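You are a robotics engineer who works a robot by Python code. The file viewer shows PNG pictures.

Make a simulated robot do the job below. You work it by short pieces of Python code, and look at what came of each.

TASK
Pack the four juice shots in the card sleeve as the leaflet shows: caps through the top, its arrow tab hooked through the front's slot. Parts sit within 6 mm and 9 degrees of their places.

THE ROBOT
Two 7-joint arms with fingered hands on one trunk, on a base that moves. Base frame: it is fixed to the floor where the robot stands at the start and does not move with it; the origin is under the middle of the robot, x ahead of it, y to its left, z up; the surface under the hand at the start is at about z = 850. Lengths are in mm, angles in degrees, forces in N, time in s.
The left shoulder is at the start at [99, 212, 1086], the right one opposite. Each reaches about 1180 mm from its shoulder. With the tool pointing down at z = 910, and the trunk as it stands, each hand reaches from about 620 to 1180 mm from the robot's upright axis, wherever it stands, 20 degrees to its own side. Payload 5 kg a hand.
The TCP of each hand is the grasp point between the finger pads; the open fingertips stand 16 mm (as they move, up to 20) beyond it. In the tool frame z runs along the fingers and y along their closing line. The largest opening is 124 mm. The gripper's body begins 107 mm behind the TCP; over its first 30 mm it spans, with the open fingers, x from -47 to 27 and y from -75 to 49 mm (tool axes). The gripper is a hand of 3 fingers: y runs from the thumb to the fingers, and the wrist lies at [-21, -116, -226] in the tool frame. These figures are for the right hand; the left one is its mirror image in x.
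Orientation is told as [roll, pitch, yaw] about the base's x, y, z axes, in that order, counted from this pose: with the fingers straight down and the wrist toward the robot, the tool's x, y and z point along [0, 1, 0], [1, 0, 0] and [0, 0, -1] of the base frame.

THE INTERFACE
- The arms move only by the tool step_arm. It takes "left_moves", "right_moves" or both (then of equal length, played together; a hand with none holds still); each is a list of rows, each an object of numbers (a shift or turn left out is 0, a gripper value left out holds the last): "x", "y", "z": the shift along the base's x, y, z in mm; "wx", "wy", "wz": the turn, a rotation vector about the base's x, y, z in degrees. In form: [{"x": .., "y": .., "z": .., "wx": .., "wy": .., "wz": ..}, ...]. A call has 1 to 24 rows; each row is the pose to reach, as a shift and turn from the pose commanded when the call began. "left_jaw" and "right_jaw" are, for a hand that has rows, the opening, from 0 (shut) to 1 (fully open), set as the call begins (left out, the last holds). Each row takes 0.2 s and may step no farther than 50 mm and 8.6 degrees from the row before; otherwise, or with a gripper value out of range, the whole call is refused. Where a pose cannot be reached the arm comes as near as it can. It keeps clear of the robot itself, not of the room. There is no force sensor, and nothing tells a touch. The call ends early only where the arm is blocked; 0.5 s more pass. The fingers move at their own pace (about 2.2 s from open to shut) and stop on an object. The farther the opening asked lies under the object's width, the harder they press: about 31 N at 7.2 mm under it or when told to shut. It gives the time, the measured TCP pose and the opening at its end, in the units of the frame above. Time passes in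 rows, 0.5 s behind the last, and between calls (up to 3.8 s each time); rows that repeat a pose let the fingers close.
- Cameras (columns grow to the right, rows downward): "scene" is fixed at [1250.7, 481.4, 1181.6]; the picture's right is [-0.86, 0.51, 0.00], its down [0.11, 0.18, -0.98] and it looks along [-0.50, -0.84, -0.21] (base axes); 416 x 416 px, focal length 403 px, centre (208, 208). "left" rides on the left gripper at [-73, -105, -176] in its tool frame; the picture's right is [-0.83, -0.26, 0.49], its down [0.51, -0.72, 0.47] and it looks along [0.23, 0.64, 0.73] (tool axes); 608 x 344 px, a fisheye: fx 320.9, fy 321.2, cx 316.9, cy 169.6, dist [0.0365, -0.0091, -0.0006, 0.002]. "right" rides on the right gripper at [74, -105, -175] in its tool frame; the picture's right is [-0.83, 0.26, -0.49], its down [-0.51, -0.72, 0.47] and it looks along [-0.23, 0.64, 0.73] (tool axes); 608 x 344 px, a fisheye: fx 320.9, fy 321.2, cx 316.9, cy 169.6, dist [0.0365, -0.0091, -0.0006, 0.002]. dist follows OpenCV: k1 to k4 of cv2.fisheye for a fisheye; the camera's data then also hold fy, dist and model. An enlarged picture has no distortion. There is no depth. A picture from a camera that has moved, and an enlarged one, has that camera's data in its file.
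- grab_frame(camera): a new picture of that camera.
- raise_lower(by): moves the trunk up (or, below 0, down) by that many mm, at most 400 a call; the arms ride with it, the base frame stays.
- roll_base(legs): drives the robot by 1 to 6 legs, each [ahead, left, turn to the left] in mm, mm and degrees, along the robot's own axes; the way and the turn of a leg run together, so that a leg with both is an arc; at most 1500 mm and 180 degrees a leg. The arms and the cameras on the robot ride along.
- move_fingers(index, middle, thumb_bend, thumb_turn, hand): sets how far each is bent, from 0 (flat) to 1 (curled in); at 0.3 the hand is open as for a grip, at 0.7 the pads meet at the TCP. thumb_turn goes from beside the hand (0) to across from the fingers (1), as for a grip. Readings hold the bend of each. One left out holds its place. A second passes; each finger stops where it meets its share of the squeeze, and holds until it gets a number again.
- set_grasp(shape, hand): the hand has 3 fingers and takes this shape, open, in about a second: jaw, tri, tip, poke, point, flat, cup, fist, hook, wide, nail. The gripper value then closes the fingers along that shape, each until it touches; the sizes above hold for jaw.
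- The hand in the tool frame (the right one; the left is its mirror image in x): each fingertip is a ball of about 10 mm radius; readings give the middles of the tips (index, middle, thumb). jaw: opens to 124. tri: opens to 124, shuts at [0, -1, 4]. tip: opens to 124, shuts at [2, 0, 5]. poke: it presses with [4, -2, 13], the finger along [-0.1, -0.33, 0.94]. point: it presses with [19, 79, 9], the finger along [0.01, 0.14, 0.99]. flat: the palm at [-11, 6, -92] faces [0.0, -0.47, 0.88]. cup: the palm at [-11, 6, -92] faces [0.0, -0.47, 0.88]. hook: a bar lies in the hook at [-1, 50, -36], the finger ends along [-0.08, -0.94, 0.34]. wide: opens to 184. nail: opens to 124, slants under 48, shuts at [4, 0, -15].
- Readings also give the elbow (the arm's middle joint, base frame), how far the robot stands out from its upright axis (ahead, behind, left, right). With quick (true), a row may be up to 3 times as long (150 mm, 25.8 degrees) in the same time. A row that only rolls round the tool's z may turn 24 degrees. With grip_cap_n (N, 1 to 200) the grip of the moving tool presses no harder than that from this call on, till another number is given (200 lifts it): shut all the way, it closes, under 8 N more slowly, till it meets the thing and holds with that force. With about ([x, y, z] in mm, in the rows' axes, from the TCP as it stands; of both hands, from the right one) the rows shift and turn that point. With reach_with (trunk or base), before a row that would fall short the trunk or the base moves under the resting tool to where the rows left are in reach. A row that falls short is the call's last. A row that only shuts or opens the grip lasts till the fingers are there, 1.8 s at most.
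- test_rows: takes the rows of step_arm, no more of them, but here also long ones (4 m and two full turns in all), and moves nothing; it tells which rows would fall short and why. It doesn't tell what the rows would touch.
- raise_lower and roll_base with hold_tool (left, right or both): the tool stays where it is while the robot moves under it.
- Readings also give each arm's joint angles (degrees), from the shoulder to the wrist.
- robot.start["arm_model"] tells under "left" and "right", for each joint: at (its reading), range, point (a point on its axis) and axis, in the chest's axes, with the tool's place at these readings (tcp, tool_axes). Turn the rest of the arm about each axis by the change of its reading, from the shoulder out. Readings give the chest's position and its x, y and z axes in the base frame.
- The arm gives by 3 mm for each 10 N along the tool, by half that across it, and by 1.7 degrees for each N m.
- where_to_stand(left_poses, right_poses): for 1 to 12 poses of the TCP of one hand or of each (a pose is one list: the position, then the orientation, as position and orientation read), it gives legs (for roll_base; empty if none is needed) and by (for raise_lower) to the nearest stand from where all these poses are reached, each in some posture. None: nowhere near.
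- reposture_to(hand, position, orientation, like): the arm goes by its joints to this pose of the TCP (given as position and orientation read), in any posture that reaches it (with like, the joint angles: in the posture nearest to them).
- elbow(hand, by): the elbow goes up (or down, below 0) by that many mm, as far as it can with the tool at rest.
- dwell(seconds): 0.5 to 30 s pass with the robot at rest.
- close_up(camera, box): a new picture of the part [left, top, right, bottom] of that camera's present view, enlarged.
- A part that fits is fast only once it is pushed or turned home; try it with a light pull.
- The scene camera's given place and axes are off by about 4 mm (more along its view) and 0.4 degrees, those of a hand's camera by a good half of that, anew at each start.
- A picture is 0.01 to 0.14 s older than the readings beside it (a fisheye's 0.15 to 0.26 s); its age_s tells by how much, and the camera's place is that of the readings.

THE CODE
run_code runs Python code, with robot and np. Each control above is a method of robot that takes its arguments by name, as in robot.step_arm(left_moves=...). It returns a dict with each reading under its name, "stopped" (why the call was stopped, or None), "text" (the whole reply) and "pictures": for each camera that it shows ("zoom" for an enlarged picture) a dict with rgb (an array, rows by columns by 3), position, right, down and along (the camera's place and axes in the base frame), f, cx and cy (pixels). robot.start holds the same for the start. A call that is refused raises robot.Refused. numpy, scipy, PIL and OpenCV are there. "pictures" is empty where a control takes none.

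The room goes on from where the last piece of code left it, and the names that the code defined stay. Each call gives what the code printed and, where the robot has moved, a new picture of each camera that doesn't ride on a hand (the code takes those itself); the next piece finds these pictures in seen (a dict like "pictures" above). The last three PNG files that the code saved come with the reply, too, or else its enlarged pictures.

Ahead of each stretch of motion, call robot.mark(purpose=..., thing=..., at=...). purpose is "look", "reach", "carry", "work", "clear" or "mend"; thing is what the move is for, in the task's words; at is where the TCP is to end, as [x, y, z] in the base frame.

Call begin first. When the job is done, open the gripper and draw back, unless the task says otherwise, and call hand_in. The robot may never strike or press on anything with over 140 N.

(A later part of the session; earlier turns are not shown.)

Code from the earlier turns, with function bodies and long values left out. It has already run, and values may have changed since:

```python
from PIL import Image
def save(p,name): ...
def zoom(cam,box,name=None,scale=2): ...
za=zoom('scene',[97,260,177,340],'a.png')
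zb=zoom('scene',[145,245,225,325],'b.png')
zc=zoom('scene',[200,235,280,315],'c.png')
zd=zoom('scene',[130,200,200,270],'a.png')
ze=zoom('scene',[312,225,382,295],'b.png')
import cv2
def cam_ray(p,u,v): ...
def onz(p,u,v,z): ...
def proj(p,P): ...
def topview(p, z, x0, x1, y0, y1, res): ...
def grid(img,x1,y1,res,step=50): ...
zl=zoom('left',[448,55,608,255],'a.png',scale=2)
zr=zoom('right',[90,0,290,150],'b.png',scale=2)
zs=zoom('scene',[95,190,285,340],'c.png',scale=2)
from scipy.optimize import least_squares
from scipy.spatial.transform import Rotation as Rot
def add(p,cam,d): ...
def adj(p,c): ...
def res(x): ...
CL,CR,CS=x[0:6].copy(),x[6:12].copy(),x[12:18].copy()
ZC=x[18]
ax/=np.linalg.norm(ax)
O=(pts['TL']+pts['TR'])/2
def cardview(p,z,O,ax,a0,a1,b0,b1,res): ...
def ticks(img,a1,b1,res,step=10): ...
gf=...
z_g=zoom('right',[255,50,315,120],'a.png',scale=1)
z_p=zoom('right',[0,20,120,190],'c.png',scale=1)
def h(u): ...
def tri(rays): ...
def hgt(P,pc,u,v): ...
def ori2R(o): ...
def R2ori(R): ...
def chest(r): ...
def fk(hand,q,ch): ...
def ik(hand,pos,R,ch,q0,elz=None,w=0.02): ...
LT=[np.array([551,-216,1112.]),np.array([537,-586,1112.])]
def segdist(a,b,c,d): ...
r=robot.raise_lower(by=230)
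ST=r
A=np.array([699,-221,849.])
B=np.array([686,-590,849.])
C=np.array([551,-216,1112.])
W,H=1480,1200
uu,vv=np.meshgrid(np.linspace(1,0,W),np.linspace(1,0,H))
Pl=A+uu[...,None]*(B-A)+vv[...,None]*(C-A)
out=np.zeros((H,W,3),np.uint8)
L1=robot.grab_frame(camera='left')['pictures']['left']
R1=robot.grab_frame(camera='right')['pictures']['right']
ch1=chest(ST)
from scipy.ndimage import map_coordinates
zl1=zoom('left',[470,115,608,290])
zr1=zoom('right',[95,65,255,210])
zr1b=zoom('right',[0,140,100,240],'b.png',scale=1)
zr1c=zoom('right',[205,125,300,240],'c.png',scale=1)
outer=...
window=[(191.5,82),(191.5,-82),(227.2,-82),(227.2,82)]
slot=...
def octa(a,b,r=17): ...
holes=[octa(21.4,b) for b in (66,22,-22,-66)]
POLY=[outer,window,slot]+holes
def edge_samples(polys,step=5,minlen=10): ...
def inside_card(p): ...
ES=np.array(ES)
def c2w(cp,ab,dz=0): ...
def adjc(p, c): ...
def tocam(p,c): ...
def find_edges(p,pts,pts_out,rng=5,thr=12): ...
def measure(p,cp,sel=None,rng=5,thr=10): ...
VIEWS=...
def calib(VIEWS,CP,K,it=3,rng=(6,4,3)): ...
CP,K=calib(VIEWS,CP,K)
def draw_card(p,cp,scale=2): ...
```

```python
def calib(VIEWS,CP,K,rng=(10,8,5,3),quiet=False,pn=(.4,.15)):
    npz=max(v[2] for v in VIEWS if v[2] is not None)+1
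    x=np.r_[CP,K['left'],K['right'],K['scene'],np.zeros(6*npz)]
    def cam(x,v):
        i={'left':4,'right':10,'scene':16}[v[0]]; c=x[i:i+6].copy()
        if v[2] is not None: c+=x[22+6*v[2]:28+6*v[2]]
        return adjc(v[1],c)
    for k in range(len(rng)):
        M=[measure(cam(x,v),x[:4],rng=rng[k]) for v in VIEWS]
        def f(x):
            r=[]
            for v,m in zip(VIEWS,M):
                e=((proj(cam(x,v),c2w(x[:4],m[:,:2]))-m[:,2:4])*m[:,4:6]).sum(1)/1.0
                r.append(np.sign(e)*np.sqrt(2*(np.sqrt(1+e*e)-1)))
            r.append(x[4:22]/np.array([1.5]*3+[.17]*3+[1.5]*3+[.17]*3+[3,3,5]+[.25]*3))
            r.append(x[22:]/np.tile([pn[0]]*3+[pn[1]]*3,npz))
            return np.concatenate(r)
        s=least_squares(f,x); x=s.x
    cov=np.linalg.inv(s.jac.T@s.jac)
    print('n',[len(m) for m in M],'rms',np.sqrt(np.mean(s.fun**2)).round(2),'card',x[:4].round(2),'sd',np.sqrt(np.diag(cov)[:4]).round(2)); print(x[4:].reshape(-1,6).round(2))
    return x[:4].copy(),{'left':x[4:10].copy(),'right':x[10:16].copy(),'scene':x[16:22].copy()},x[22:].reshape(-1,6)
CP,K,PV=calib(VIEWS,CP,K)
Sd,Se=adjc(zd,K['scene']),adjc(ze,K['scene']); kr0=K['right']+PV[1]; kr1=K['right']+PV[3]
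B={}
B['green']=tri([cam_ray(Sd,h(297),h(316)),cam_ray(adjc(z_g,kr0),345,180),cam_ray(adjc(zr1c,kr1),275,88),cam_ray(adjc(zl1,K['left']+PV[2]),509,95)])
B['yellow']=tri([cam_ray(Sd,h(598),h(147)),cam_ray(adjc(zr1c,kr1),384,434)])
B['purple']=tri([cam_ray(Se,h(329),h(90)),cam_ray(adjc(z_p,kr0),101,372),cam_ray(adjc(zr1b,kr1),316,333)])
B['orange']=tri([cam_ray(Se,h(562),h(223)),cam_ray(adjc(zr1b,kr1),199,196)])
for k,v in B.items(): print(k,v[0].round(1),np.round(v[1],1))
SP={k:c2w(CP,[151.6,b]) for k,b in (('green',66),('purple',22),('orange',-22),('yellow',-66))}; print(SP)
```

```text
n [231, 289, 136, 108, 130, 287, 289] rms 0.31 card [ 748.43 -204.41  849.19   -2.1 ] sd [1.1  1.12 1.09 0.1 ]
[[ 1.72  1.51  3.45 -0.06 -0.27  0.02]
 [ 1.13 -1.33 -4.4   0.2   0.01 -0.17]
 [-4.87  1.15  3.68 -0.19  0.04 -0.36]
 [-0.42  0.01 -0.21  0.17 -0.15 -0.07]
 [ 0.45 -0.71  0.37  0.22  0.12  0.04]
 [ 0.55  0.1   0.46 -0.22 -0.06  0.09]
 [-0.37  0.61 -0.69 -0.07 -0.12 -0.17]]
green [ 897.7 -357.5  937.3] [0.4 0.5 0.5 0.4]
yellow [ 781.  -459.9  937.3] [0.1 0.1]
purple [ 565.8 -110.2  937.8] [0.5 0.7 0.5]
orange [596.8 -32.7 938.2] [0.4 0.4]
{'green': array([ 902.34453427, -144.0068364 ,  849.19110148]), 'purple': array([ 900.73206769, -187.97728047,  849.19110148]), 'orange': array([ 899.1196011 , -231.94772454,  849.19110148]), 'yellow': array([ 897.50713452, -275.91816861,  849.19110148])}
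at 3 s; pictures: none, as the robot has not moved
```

```python
from scipy.interpolate import BSpline
from scipy.spatial.transform import Slerp
CMD={hn:[np.array(ST[hn+'_position'],float),ori2R(ST[hn+'_orientation'])] for hn in ('left','right')}
def curve(hand,wps,deg=2):
    # wps: list of (pos, ori or R or None); B-spline through the ends, rounding the corners
    p0,Rr=CMD[hand]; Ps=[p0]; Vs=[np.zeros(3)]
    for w in wps:
        Ps.append(np.array(w[0],float))
        o=w[1] if len(w)>1 else None
        if o is None: Vs.append(Vs[-1])
        else:
            Rm=np.array(o,float); Rm=Rm if Rm.shape==(3,3) else ori2R(o)
            Vs.append(np.degrees(Rot.from_matrix(Rm@Rr.T).as_rotvec()))
    X=np.c_[np.array(Ps)-p0,np.array(Vs)]; n=len(X); k=min(deg,n-1)
    t=np.r_[[0]*k,np.linspace(0,1,n-k+1),[1]*k]
    D=BSpline(t,X,k)(np.linspace(0,1,600))
    dl=np.maximum(np.linalg.norm(np.diff(D[:,:3],axis=0),axis=1),np.linalg.norm(np.diff(D[:,3:],axis=0),axis=1)*5.8)
    return D,np.r_[0,np.cumsum(dl+1e-9)]
def ease(n,a=.25,b=.3):
    u=np.linspace(0,1,400); v=np.clip(np.minimum(u/a if a else 1,(1-u)/b if b else 1),0.08,1)*np.ones_like(u); s=np.r_[0,np.cumsum((v[1:]+v[:-1])/2)]; s/=s[-1]
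    return np.interp(np.arange(1,n+1)/n,u,s)
def mkrows(L=None,R=None,speed=42,n=None,deg=2,ea=(.25,.3)):
    C={h_:curve(h_,w,deg) for h_,w in (('left',L),('right',R)) if w}
    if n is None: n=max(2,int(np.ceil(max(c[1][-1] for c in C.values())/speed/(1-(ea[0]+ea[1])/2))))
    e=ease(n,*ea)
    return {h_:np.stack([np.interp(e*s[-1],s,D[:,j]) for j in range(6)],1) for h_,(D,s) in C.items()}
def todict(A): return [dict(zip(('x','y','z','wx','wy','wz'),map(lambda v:round(float(v),3),r))) for r in A]
def test(rows):
    r=robot.test_rows(**{h_+'_moves':todict(A[:24]) for h_,A in rows.items()}); print(r['text'])
def brief(r,hands=('left','right')):
    print('t',r['time_s'],'stopped',r['stopped'])
    for h_ in hands:
        print(h_,r[h_+'_position'],r[h_+'_orientation'],'cmd',CMD[h_][0].round(1),R2ori(CMD[h_][1]).round(1),'gap',r[h_+'_finger_gap'],'elbow',r[h_+'_elbow'],'q',r[h_+'_joint angles'])
def play(rows,show=True,**kw):
    global ST
    N=len(next(iter(rows.values()))); base={h_:[CMD[h_][0].copy(),CMD[h_][1].copy()] for h_ in rows}
    nch=int(np.ceil(N/24)); sz=int(np.ceil(N/nch))
    for i in range(0,N,sz):
        args={}
        for h_,A in rows.items():
            out=[]
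            for r_ in A[i:i+sz]:
                p=base[h_][0]+r_[:3]; Rm=Rot.from_rotvec(np.radians(r_[3:])).as_matrix()@base[h_][1]
                out.append(np.r_[p-CMD[h_][0],np.degrees(Rot.from_matrix(Rm@CMD[h_][1].T).as_rotvec())])
            args[h_+'_moves']=todict(out); args['_'+h_]=[p,Rm]
        new={h_:args.pop('_'+h_) for h_ in rows}
        r=robot.step_arm(**args,**kw); ST=r
        for h_ in rows: CMD[h_]=new[h_]
        if r['stopped']: print(r['text']); break
    if show: brief(r,list(rows))
    return r
def go(L=None,R=None,speed=42,n=None,deg=2,ea=(.25,.3),**kw): return play(mkrows(L,R,speed,n,deg,ea),**kw)
def clear_leaf(r,hand='right'):
    p,Rm,P=fk(hand,r[hand+'_joint angles'],chest(r)); return round(segdist(P[3],P[5],LT[0],np.array([535,-640,1112.])))
YAW=-2.1
bY=B['yellow'][0]; bO=B['orange'][0]
rows=mkrows(L=[([640,-10,1200],[0,0,YAW]),([bO[0],bO[1]-3,1085],[0,0,YAW]),([bO[0],bO[1]-3,985],[0,0,YAW])],R=[([750,-450,1290],[0,0,YAW]),([bY[0],bY[1]+3,1150],[0,0,YAW]),([bY[0],bY[1]+3,985],[0,0,YAW])])
print(len(rows['left'])); test(rows)
# reach of the later right-hand poses, from this posture
p0=CMD['right'][0]
r=robot.test_rows(right_moves=todict([np.r_[np.array(p)-p0,0,0,0] for p in ([781,-457,1100],[781,-457,935],[897,-276,960],[897,-357,935],[897,-357,1040],[902,-144,1040],[902,-144,936])])); print(r['text'])
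```

```text
17
every row is in reach
left fingertips at the last pose, as now bent (base frame): [[666.0, -45.0, 982.0], [668.0, -20.0, 981.0], [523.0, -31.0, 983.0]]
right fingertips at the last pose, as now bent (base frame): [[851.0, -451.0, 981.0], [850.0, -476.0, 980.0], [708.0, -454.0, 983.0]]
right hand would fall short: row 7 (row 7: joint 1, 2 at its end (1 is at the shoulder); short by 54.0 mm and 0.0 degrees; another posture of the arm reaches the last pose; with reach_with the robot looks for a place from which the rows are in reach)
right fingertips at the last pose, as now bent (base frame): [[972.0, -135.0, 932.0], [972.0, -160.0, 931.0], [829.0, -144.0, 934.0]]
at 3 s; pictures: scene
```

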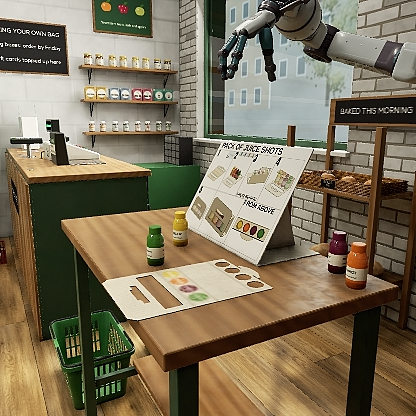

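```python
tgt=np.array([775,-457,1150.])
q0=np.array(ST['right_joint angles'])
for elz in (1380,1450):
    q,e,P=ik('right',tgt,ori2R([0,0,YAW]),ch1,np.array([100,60,-90,92,63,-50,41.]),elz); print(q.round(),e,P[3].round())
    for s in np.linspace(0,1,7):
        p,Rm,P=fk('right',q0+(q-q0)*s,ch1); print('  ',p.round(),R2ori(Rm).round(),P[3].round())
```

```text
[ 128.   68. -108.   96.   77.  -57.   35.] 4.452611885390272e-05 [ 249. -643. 1380.]
   [ 572. -437. 1299.] [0. 0. 0.] [  73. -670. 1461.]
   [ 583. -497. 1262.] [ 7. -0. -6.] [  53. -685. 1403.]
   [ 607. -518. 1214.] [12.  0. -9.] [  65. -691. 1349.]
   [ 645. -505. 1170.] [15.  1. -9.] [ 104. -688. 1312.]
   [ 691. -476. 1141.] [14.  2. -6.] [ 157. -679. 1303.]
   [ 736. -452. 1133.] [ 9.  1. -3.] [ 210. -663. 1327.]
   [ 775. -457. 1150.] [-0.  0. -2.] [ 249. -643. 1380.]
[ 147.   63. -135.   96.   84.  -47.   38.] 0.00011183970726760795 [ 250. -627. 1450.]
   [ 572. -437. 1299.] [0. 0. 0.] [  73. -670. 1461.]
   [ 583. -491. 1250.] [10.  0. -6.] [  52. -686. 1395.]
   [ 614. -492. 1191.] [17.  1. -8.] [  73. -691. 1336.]
   [ 659. -456. 1143.] [21.  2. -6.] [ 125. -685. 1305.]
   [ 705. -413. 1117.] [19.  3. -2.] [ 187. -671. 1316.]
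   [ 745. -404. 1116.] [12.  2. -0.] [ 235. -651. 1368.]
   [ 775. -457. 1150.] [-0.  0. -2.] [ 250. -627. 1450.]
at 3 s; pictures: none, as the robot has not moved
```

```python
robot.mark(purpose='reach',thing='yellow (ginger) juice shot',at=[781,-457,935])
r=robot.reposture_to(hand='right',position=[775,-457,1170],orientation=[0,0,YAW],like=[128,68,-108,96,77,-57,35]); ST=r
CMD['right']=[np.array([775,-457,1170.]),ori2R([0,0,YAW])]; brief(r)
robot.mark(purpose='reach',thing='yellow and orange juice shots',at=[781,-457,935])
rows=mkrows(L=[([640,-10,1200],[0,0,YAW]),([bO[0],bO[1]-3,1085],[0,0,YAW]),([bO[0],bO[1]-3,985],[0,0,YAW])],R=[([bY[0],bY[1]+3,1100],[0,0,YAW]),([bY[0],bY[1]+3,985],[0,0,YAW])])
p=robot.test_rows(**{h_+'_moves':todict(A) for h_,A in rows.items()}); print(p['text'])
if 'every row is in reach' in p['text'] and not r['stopped']:
    r=play(rows,left_jaw=0.5,right_jaw=0.5); print(clear_leaf(r), r['left_fingertips'],r['right_fingertips'])
def hands(name='h.png'):
    a=robot.grab_frame(camera='left')['pictures']['left']; b=robot.grab_frame(camera='right')['pictures']['right']
    Image.fromarray(np.vstack([a['rgb'],b['rgb']])).save(name); return a,b
La,Ra=hands()
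```

```text
t 10.2 stopped None
left [795.9, 111.2, 1387.6] [-0.2, 0.0, 0.0] cmd [ 796.9  108.9 1387.8] [-0.3  0.1 -0.1] gap 123.7 elbow [501.3, 362.7, 1279.2] q [99.8, 20.9, -36.2, 89.8, 42.9, -114.1, 37.1]
right [775.1, -457.1, 1169.9] [0.2, 0.3, -2.0] cmd [ 775. -457. 1170.] [ 0.   0.  -2.1] gap 123.6 elbow [250.7, -643.7, 1374.4] q [126.0, 68.0, -103.7, 95.5, 77.4, -60.1, 33.8]
every row is in reach
left fingertips at the last pose, as now bent (base frame): [[666.0, -45.0, 982.0], [668.0, -20.0, 981.0], [523.0, -31.0, 983.0]]
right fingertips at the last pose, as now bent (base frame): [[852.0, -451.0, 981.0], [851.0, -475.0, 980.0], [709.0, -454.0, 983.0]]
t 13.9 stopped None
left [595.2, -34.4, 985.6] [0.2, -0.1, -2.1] cmd [596.8 -35.7 985. ] [ 0.   0.  -2.1] gap 60.4 elbow [444.0, 425.5, 1151.2] q [85.2, 31.0, -79.7, 123.8, 34.5, -96.0, 82.2]
right [780.1, -457.5, 985.7] [0.0, -0.1, -1.9] cmd [ 781.  -456.9  985. ] [ 0.   0.  -2.1] gap 58.1 elbow [266.9, -634.6, 1328.5] q [114.3, 66.5, -110.3, 94.3, 65.9, -44.1, 42.7]
129 [[-8.2, 39.5, 5.7], [15.5, 40.9, 4.5], [0.3, -41.8, 2.7]] [[7.8, 40.8, 5.2], [-15.0, 40.3, 5.0], [0.2, -41.0, 4.7]]
at 14 s; pictures: scene, h.png
```

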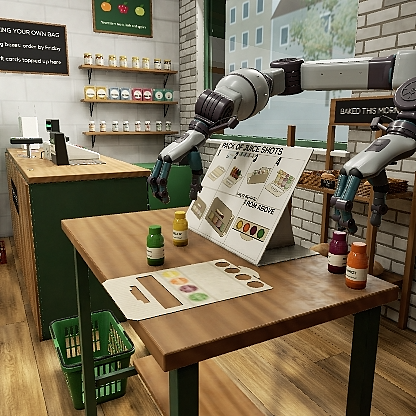

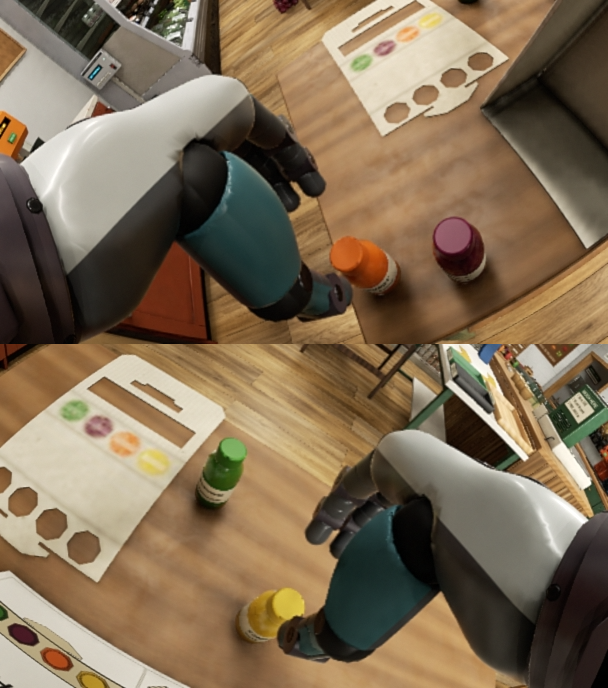

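```python
zl2=zoom('left',[315,0,515,145]); zr2=zoom('right',[0,5,235,245])
VIEWS+=[('left',zl2,4),('right',zr2,5)]
CP,K,PV=calib(VIEWS,CP,K)
zo=zoom('left',[315,200,500,310],'a.png',1); zy=zoom('right',[225,225,325,325],'b.png',1); zg=zoom('right',[185,85,265,175],'c.png',1)
```

```text
n [231, 289, 136, 108, 130, 287, 289, 289, 283] rms 0.3 card [ 747.26 -204.91  848.37   -2.14] sd [1.04 1.07 1.04 0.08]
[[ 1.62  1.69  4.19 -0.   -0.21  0.05]
 [ 1.19 -1.42 -5.23  0.18  0.09 -0.18]
 [-4.7   1.71  4.9  -0.2   0.07 -0.36]
 [-0.23  0.13 -0.51  0.07 -0.08 -0.05]
 [ 0.3  -0.17  0.29  0.13  0.08 -0.01]
 [ 0.64  0.16  0.37 -0.3  -0.01  0.1 ]
 [-0.47  0.74 -0.63 -0.16 -0.18 -0.21]
 [-0.29 -0.17  0.44  0.23 -0.07 -0.01]
 [ 0.26 -0.67 -0.03  0.18  0.17  0.08]]
at 14 s; pictures: a.png, b.png, c.png
```

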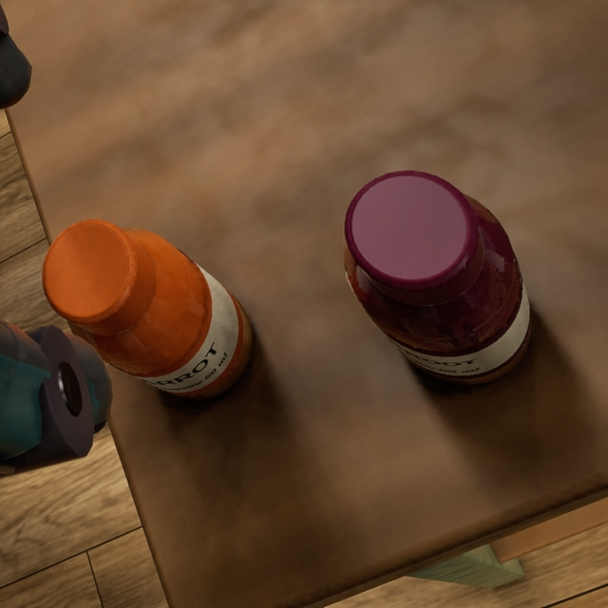

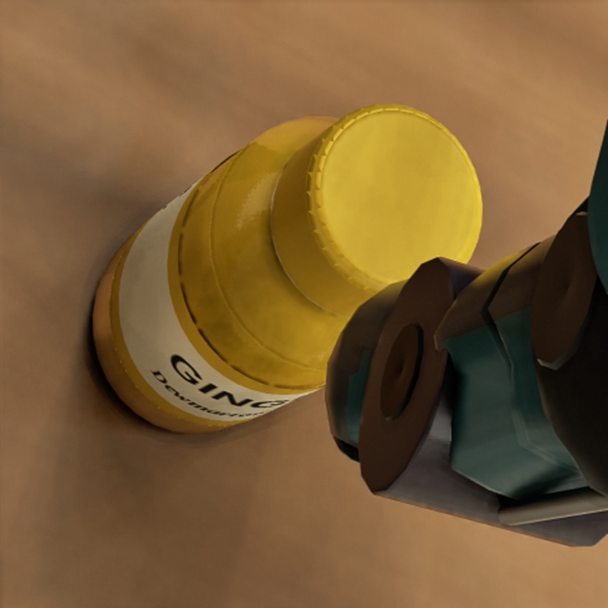

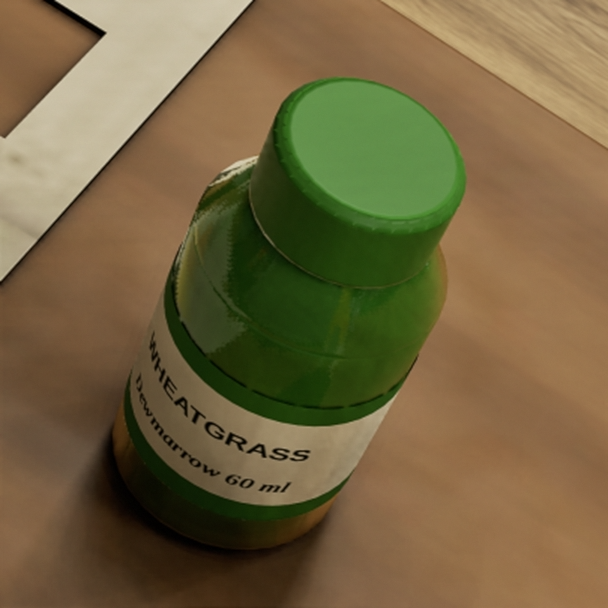

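```python
Sd,Se=adjc(zd,K['scene']),adjc(ze,K['scene']); kr0=K['right']+PV[1]; kr1=K['right']+PV[3]; kl2=K['left']+PV[4]; kr2=K['right']+PV[5]
B['green']=tri([cam_ray(Sd,h(297),h(316)),cam_ray(adjc(zg,kr2),370,152),cam_ray(adjc(zr1c,kr1),275,88),cam_ray(adjc(zl1,K['left']+PV[2]),509,95)])
B['yellow']=tri([cam_ray(Sd,h(598),h(147)),cam_ray(adjc(zr1c,kr1),384,434),cam_ray(adjc(zy,kr2),401,196)])
B['purple']=tri([cam_ray(Se,h(329),h(90)),cam_ray(adjc(zo,kl2),410,228),cam_ray(adjc(zr1b,kr1),316,333)])
B['orange']=tri([cam_ray(Se,h(562),h(223)),cam_ray(adjc(zr1b,kr1),199,196),cam_ray(adjc(zo,kl2),87,270)])
for k,v in B.items(): print(k,v[0].round(1),np.round(v[1],1))
def tips(r,hand):
    return np.array(r[hand+'_position'])+np.array(r[hand+'_fingertips'])@ori2R(r[hand+'_orientation']).T
def overlay(p,balls=(),lines=(),scale=2):
    im=cv2.resize(p['rgb'],None,fx=scale,fy=scale,interpolation=cv2.INTER_CUBIC)
    for c,rad in balls:
        d=np.array(c)-p['position']; d/=np.linalg.norm(d); e1=np.cross(d,[0,0,1.]); e1/=np.linalg.norm(e1); e2=np.cross(d,e1)
        t=np.linspace(0,2*np.pi,40)[:,None]; lines=list(lines)+[c+rad*(np.cos(t)*e1+np.sin(t)*e2)]
    for l in lines:
        uv=(proj(p,l)+.5)*scale-.5
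        if np.abs(uv).max()<1e5: cv2.polylines(im,[np.round(uv*16).astype(np.int32)],True,(255,0,0),1,cv2.LINE_AA,4)
    return im
def zat(cam,P,half,k=None):
    g=robot.grab_frame(camera=cam)['pictures'][cam]; k=K[cam] if k is None else k
    u,v=proj(adjc(g,k),np.array(P,float)); H,W=g['rgb'].shape[:2]
    bx=[int(max(0,u-half)),int(max(0,v-half)),int(min(W,u+half)),int(min(H,v+half))]
    return adjc(zoom(cam,bx),k)
tl=tips(ST,'left'); tr=tips(ST,'right')
z=zat('scene',tl.mean(0),35); Image.fromarray(overlay(z,[(t,10) for t in tl])).save('a.png')
z=zat('scene',tr.mean(0),35); Image.fromarray(overlay(z,[(t,10) for t in tr])).save('b.png')
z=zat('left',tl.mean(0)+[0,0,0],85); z2=zat('right',tr.mean(0),85); Image.fromarray(np.hstack([overlay(z,[(t,10) for t in tl],scale=1),overlay(z2,[(t,10) for t in tr],scale=1)])).save('c.png')
```

```text
green [ 896.4 -357.9  936.5] [0.5 1.  0.7 0.3]
yellow [ 779.4 -460.6  936.4] [0.1 0.8 0.8]
purple [ 564.6 -110.4  937.3] [0.2 0.6 0.6]
orange [595.4 -33.3 937.3] [0.4 0.5 0.6]
at 14 s; pictures: a.png, b.png, c.png
```

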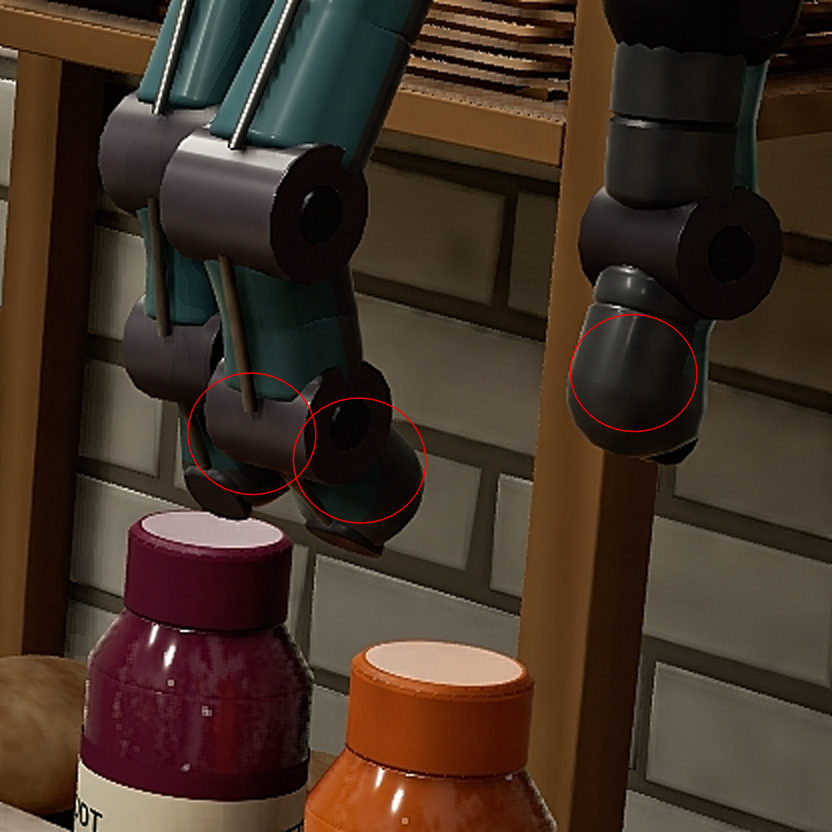

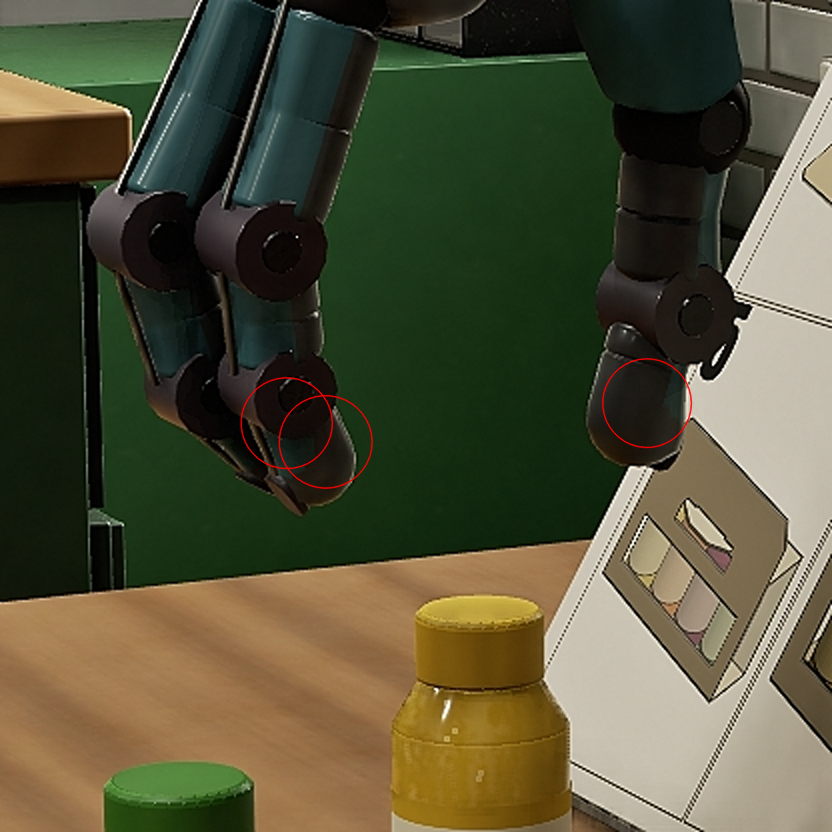

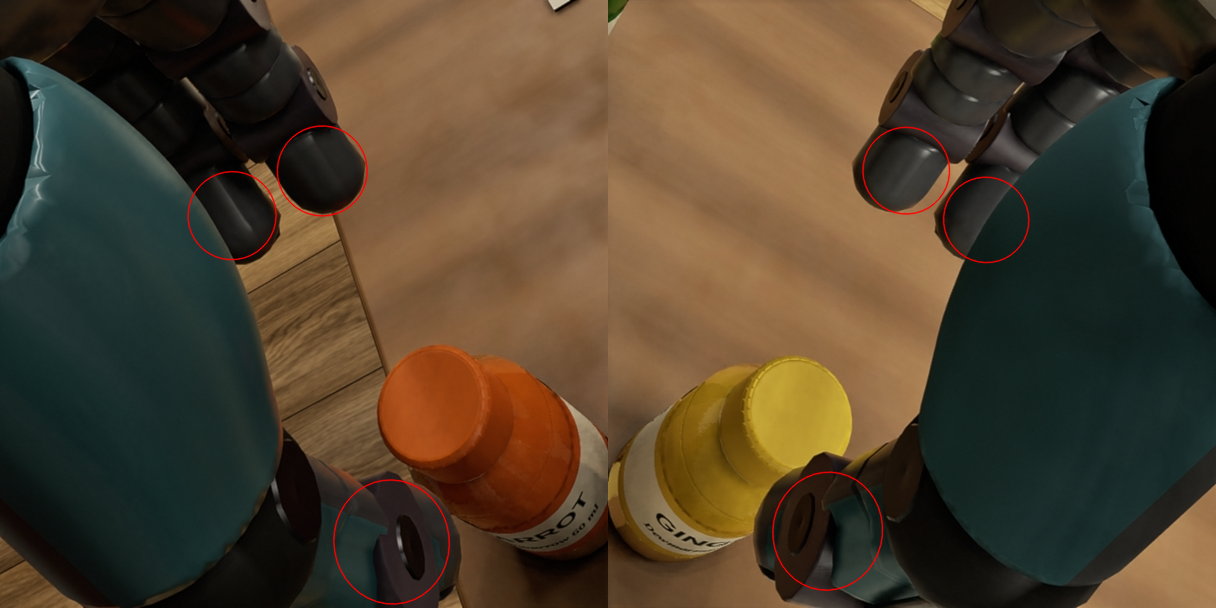

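```python
CMD['left'][0]=CMD['left'][0]+[-1.3,1.3,0]; CMD['left'][1]=ori2R([0.3,-0.1,YAW+0.05])
bY=B['yellow'][0]; bO=B['orange'][0]
robot.mark(purpose='reach',thing='yellow and orange juice shots',at=[779,-457,936])
r=go(L=[([bO[0],bO[1]-3.3,936.5],[0,0,YAW])],R=[([bY[0]+.5,bY[1]+3.5,936.0],[0,0,YAW])],n=4)
r=robot.step_arm(left_moves=[{}],right_moves=[{}],left_jaw=0,right_jaw=0,grip_cap_n=12); ST=r; brief(r); print(r['left_fingertips'],r['right_fingertips'],r['left_bend'],r['right_bend'])
zl_=zat('left',tips(r,'left').mean(0),70); zr_=zat('right',tips(r,'right').mean(0),70)
Image.fromarray(np.hstack([zl_['rgb'],zr_['rgb']])).save('a.png')
z1=zat('scene',bO-[0,0,30],40); z2=zat('scene',bY-[0,0,30],35)
Image.fromarray(np.hstack([overlay(z1,[(t,10) for t in tips(r,'left')]),overlay(z2,[(t,10) for t in tips(r,'right')])])).save('b.png')
```

```text
t 15.2 stopped None
left [595.4, -35.1, 937.8] [0.2, -0.1, -2.1] cmd [595.4 -36.6 936.5] [ 0.   0.  -2.1] gap 60.4 elbow [432.2, 428.1, 1132.1] q [81.9, 31.1, -82.5, 121.6, 30.0, -92.5, 82.8]
right [780.0, -456.4, 938.2] [0.1, -0.1, -1.9] cmd [ 779.9 -457.1  936. ] [ 0.   0.  -2.1] gap 58.1 elbow [275.9, -629.8, 1310.3] q [109.7, 65.3, -110.5, 92.5, 62.4, -40.3, 45.4]
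t 17.5 stopped None
left [595.7, -35.5, 938.3] [0.3, -0.1, -2.0] cmd [595.4 -36.6 936.5] [ 0.   0.  -2.1] gap 16.5 elbow [431.4, 425.6, 1129.9] q [82.0, 31.0, -82.5, 121.6, 30.0, -92.6, 82.8]
right [780.3, -457.4, 936.4] [0.0, -0.1, -1.9] cmd [ 779.9 -457.1  936. ] [ 0.   0.  -2.1] gap 19.0 elbow [275.9, -630.1, 1308.4] q [109.6, 65.3, -110.5, 92.5, 62.2, -40.2, 45.5]
[[-9.2, 15.6, 5.8], [16.2, 14.8, 4.7], [-0.1, -25.9, 4.1]] [[8.6, 17.2, 5.2], [-15.2, 19.1, 5.3], [-0.3, -22.5, 4.5]] [0.65, 0.66, 0.61, 1.0] [0.64, 0.64, 0.63, 1.0]
at 17 s; pictures: scene, a.png, b.png
```

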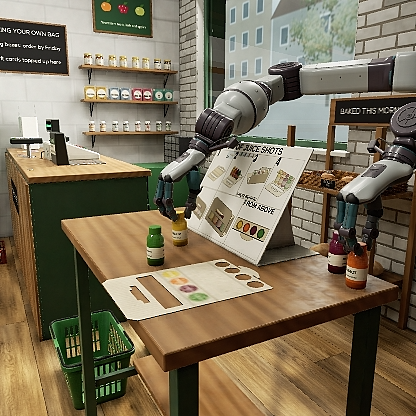

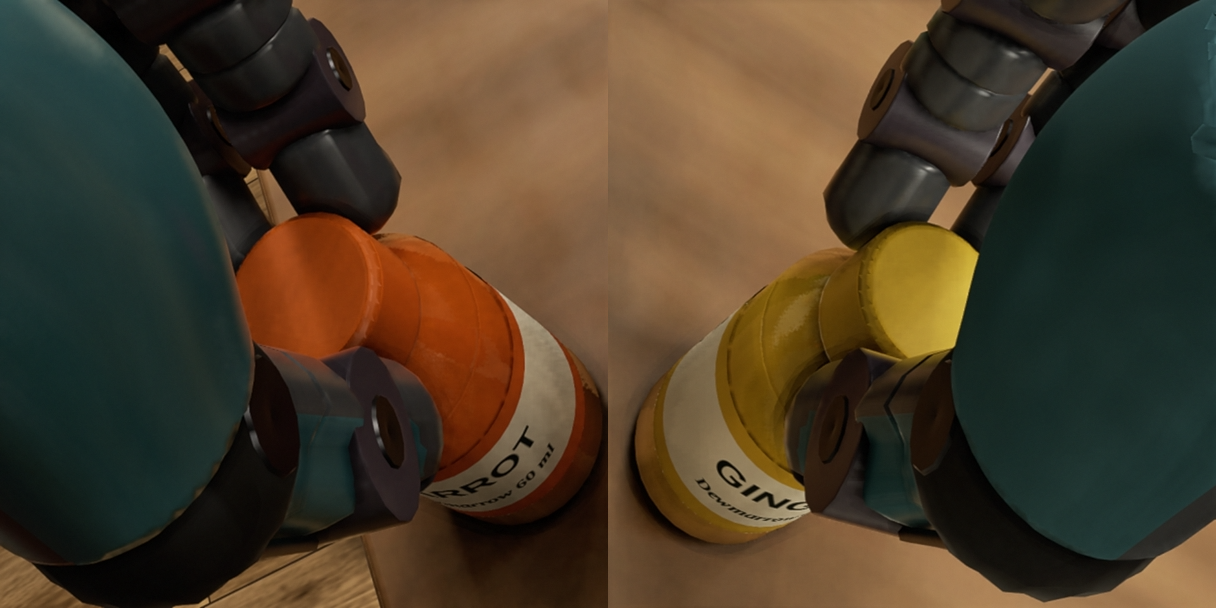

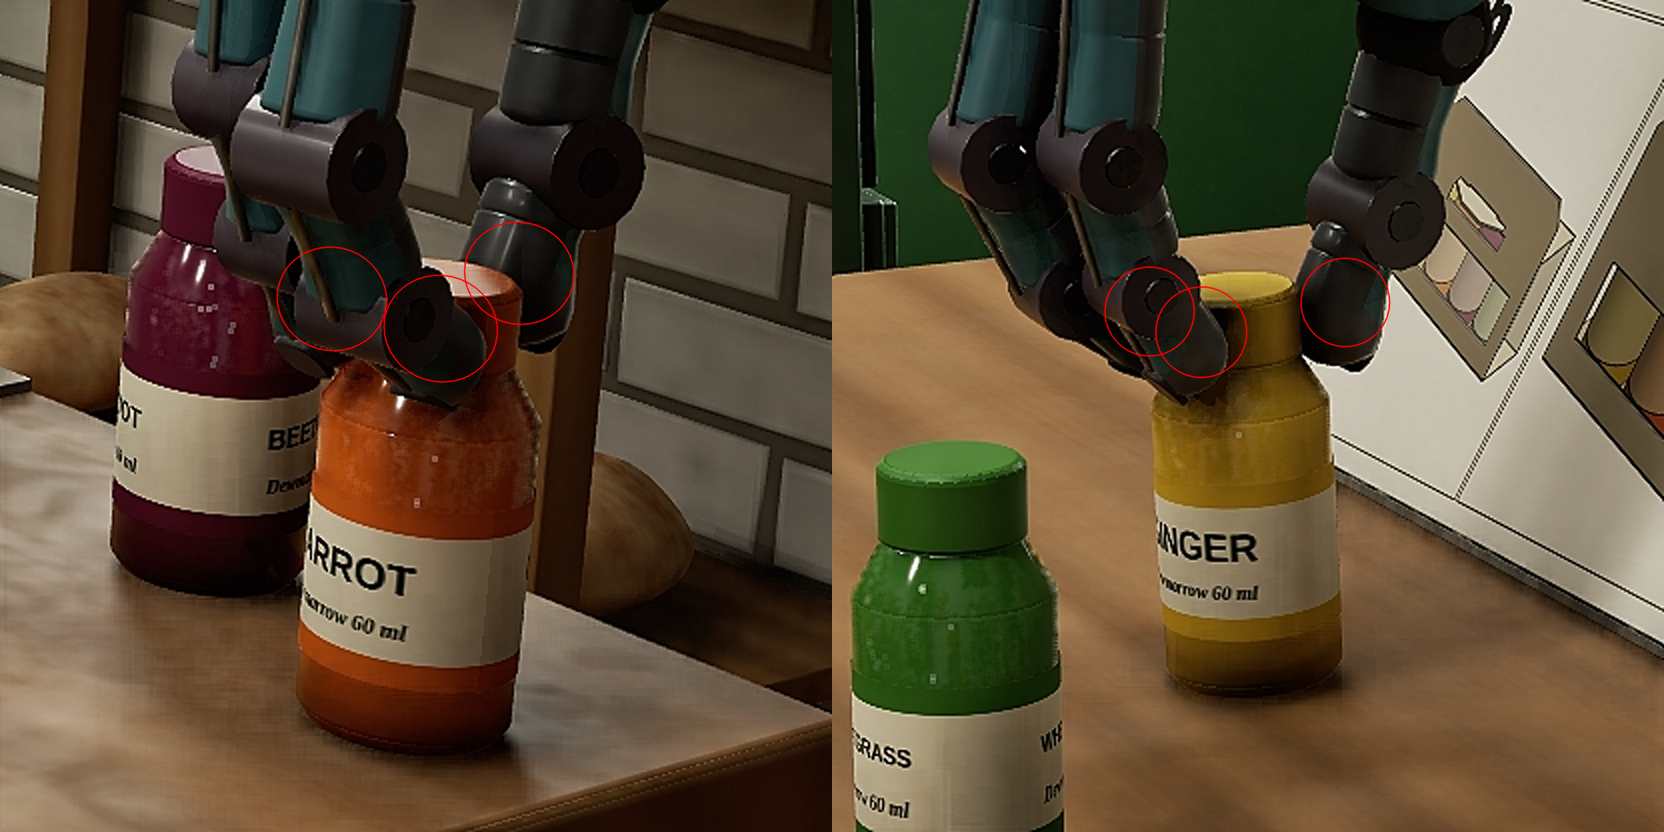

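```python
SP={k:c2w(CP,[151.6,b]) for k,b in (('green',66),('purple',22),('orange',-22),('yellow',-66))}
s=SP['yellow']; tx,ty=s[0]+1.0,s[1]+3.5
robot.mark(purpose='carry',thing='yellow (ginger) juice shot',at=[tx,ty,938])
rows=mkrows(R=[([780,-457,972],None),([800,-290,985],None),([tx,ty,975],None),([tx,ty,946],None)],speed=36)
test(rows); r=play(rows); print(clear_leaf(r))
def bottle_lines(base,axis=(0,0,1)):
    axis=np.array(axis,float); axis/=np.linalg.norm(axis); e1=np.cross([0,1,0],axis); e1/=np.linalg.norm(e1); e2=np.cross(axis,e1)
    t=np.linspace(0,2*np.pi,60)[:,None]
    return [np.array(base)+axis*hh+rr*(np.cos(t)*e1+np.sin(t)*e2) for hh,rr in ((2,20),(62,20),(76,14.5),(88.5,14.5))]
def card_lines(cp): return [c2w(cp,p) for p in POLY]+[c2w(cp,[(127.5,-98),(127.5,98),(175.5,98),(175.5,-98)])]
zr3=zoom('right',[60,100,400,344]); zs3=zat('scene',s+[0,0,45],35)
Image.fromarray(overlay(adjc(zr3,K['right']),lines=card_lines(CP)+bottle_lines(s+[0,0,8]))).save('a.png')
Image.fromarray(overlay(zs3,lines=card_lines(CP)+bottle_lines(s+[0,0,8]))).save('b.png')
```

```text
every row is in reach
right fingertips at the last pose, as now bent (base frame): [[916.0, -265.0, 941.0], [916.0, -290.0, 941.0], [875.0, -272.0, 942.0]]
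t 20.2 stopped None
right [898.3, -274.6, 945.9] [0.0, -0.1, -1.9] cmd [ 897.3 -273.   946. ] [ 0.   0.  -2.1] gap 19.0 elbow [419.5, -508.0, 1302.8] q [107.8, 42.7, -107.4, 79.4, 61.5, -46.1, 55.1]
137
at 20 s; pictures: scene, a.png, b.png
```

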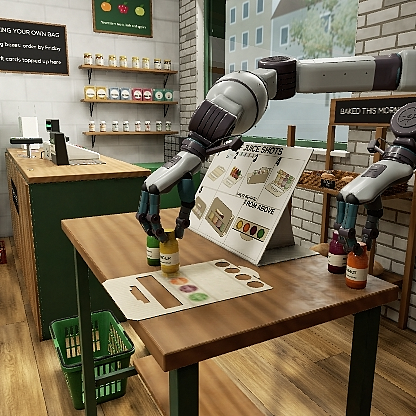

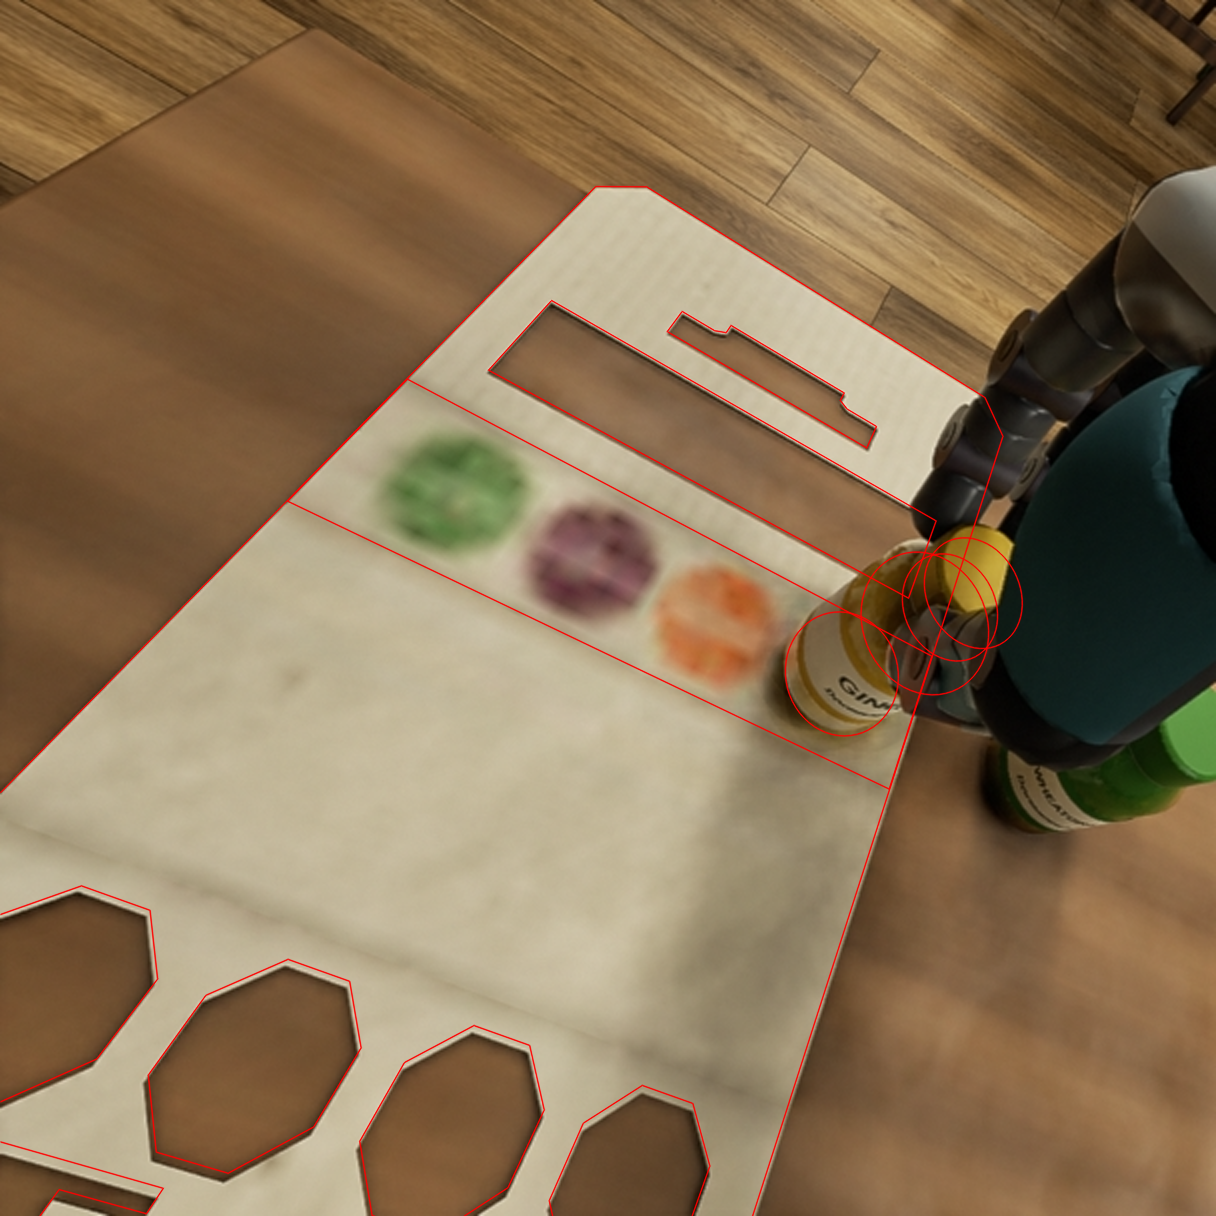

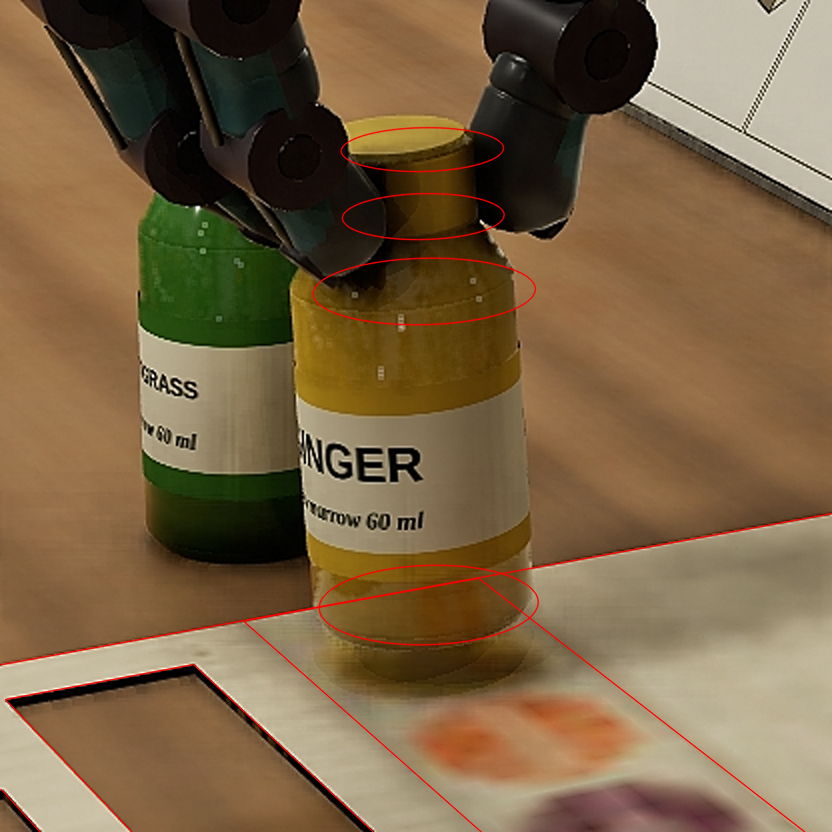

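```python
print(ST['right_fingertips'],ST['right_bend'])
def refine_cam(p,cp,rng=(8,5,3),sel=None):
    c=np.zeros(6)
    for k in rng:
        m=measure(adjc(p,c),cp,rng=k,sel=sel)
        def f(c):
            e=((proj(adjc(p,c),c2w(cp,m[:,:2]))-m[:,2:4])*m[:,4:6]).sum(1)
            return np.r_[np.sign(e)*np.sqrt(np.log1p(e*e)),c/np.array([1.5]*3+[.25]*3)]
        c=least_squares(f,c).x
    return adjc(p,c),c
PROF=[(2.5,20),(62.5,20),(76,14.5),(88.5,14.5)]
def sil(p,x,hs,rs):
    base=x[:3]; axv=np.array([np.tan(np.radians(x[3])),np.tan(np.radians(x[4])),1.]); axv/=np.linalg.norm(axv)
    out=[]
    for hh,rr in zip(hs,rs):
        c=base+axv*hh; d=p['position']-c; d-=axv*(d@axv); D=np.linalg.norm(d); d/=D; e=np.cross(axv,d); ca=rr/D; sa=np.sqrt(1-ca*ca)
        for sg in (1,-1): n=ca*d+sg*sa*e; out.append((c+rr*n,n,axv))
    return out,axv
def bottle_samples(p,x,cap=True):
    hs=list(np.arange(12,60,3.))+([79,82,85] if cap else []); rs=[20.1]*16+([14.5]*3 if cap else [])
    S,axv=sil(p,x,hs,rs); P=[s[0] for s in S]; T=[s[0]+s[2] for s in S]
    d=p['position']-x[:3]; d-=axv*(d@axv); d/=np.linalg.norm(d); e=np.cross(axv,d)
    if cap:
      for a_ in np.radians(np.arange(110,251,14)):
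        n=np.cos(a_)*d+np.sin(a_)*e; c=x[:3]+axv*89.3+13.8*n; P.append(c); T.append(c+np.cross(axv,n))
    for a_ in np.radians(np.arange(-70,71,20)):
        n=np.cos(a_)*d+np.sin(a_)*e; c=x[:3]+axv*1.0+19.2*n; P.append(c); T.append(c+np.cross(axv,n))
    uv=proj(p,np.array(P)); t=proj(p,np.array(T))-uv; t/=np.linalg.norm(t,axis=1)[:,None]
    return uv,np.stack([t[:,1],-t[:,0]],1)
def fit_bottle(ps,x0,sd=(4,4,1.5,4,4),rng=(2.0,1.3,.8,.6)):
    x=np.array(x0,float); x0=x.copy()
    for k in rng:
        M=[]
        for p in ps:
            sc=p['f']/((x[:3]-p['position'])@p['along']); uv,n=bottle_samples(p,x); g=np.sqrt(p['rgb'].astype(float)); H,W=g.shape[:2]
            s=np.arange(-k*sc-1,k*sc+1.01,.25); m=[]
            for i in range(len(uv)):
                if not(5<uv[i,0]<W-5 and 5<uv[i,1]<H-5): continue
                t=np.array([-n[i,1],n[i,0]])
                pr=np.array([np.mean([map_coordinates(g[...,c],[uv[i,1]+s*n[i,1]+j*t[1],uv[i,0]+s*n[i,0]+j*t[0]],order=1) for j in (-1,0,1)],0) for c in range(3)])
                d=np.linalg.norm(gf(pr,2.5,order=1,axis=1),axis=0)*4; j=np.argmax(d)
                if d[j]<.6 or j<3 or j>len(s)-4: continue
                m.append([i,*(uv[i]+s[j]*n[i]),*n[i],sc])
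            M.append(np.array(m))
        def f(x):
            r=[(x-x0)/sd]
            for p,m in zip(ps,M):
                uv,n=bottle_samples(p,x); e=((uv[m[:,0].astype(int)]-m[:,1:3])*m[:,3:5]).sum(1)/m[:,5]/.3
                r.append(np.sign(e)*np.sqrt(np.log1p(e*e)))
            return np.concatenate(r)
        x=least_squares(f,x).x
    return x
def show_bottle(ps,xs,name='a.png'):
    ims=[]
    for p in ps:
        sc=832/p['rgb'].shape[0]; im=cv2.resize(p['rgb'],(832,832),interpolation=cv2.INTER_CUBIC)
        for x in xs:
            for u,v in bottle_samples(p,x)[0]: cv2.circle(im,(int(round((u+.5)*sc-.5)),int(round((v+.5)*sc-.5))),2,(255,0,0),-1)
        ims.append(im)
    Image.fromarray(np.hstack(ims)).save(name)
def w2c(cp,P):
    c,s=np.cos(np.radians(cp[3])),np.sin(np.radians(cp[3])); d=np.array(P)[...,:3]-cp[:3]
    return np.stack([c*d[...,0]+s*d[...,1],-s*d[...,0]+c*d[...,1],d[...,2]],-1)
_,c=refine_cam(adjc(zr3,K['right']),CP); print(c.round(2))
zb_=zat('right',s+[0,0,50],62,K['right']+c)
xb=fit_bottle([zb_,zs3],[s[0]+1,s[1],s[2]+8,3,0]); print(xb.round(2),w2c(CP,xb).round(2)); show_bottle([zb_,zs3],[xb])
```

```text
[[8.6, 17.2, 5.2], [-16.1, 18.0, 5.2], [-0.1, -22.8, 3.2]] [0.65, 0.64, 0.63, 1.0]
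[-0.12 -0.36  1.28  0.1  -0.06  0.01]
[ 898.15 -274.08  857.59    2.54   -1.98] [153.37 -63.48   9.22]
at 20 s; pictures: a.png
```

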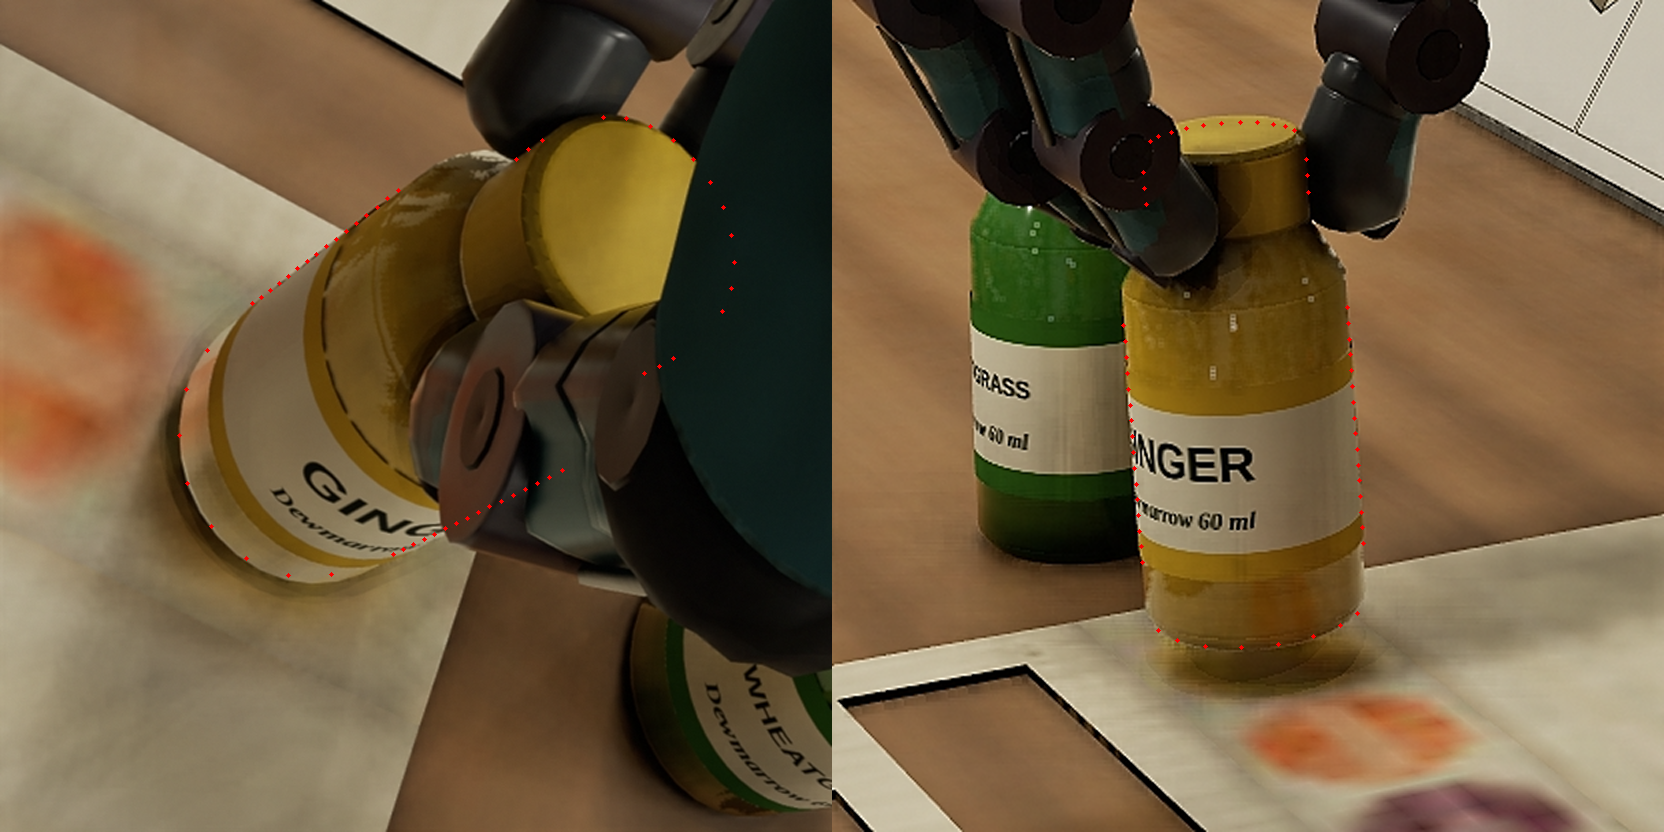

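```python
G=B['green'][0]; P_=B['purple'][0]
xg=np.array([G[0],G[1],CP[2]-2,0,0]); xp=np.array([P_[0],P_[1],CP[2]-2,0,0])
zgs=adjc(zd,K['scene'])
show_bottle([adjc(zg,kr2),zgs],[xg],'a.png')
show_bottle([adjc(zo,kl2),adjc(ze,K['scene'])],[xp,np.array([bO[0],bO[1],CP[2]-2,0,0])],'b.png')
Image.fromarray(cv2.resize(zb_['rgb'][200:480,90:370],None,fx=3.5,fy=3.5,interpolation=cv2.INTER_CUBIC)).save('c.png')
```

```text
at 20 s; pictures: a.png, b.png, c.png
```

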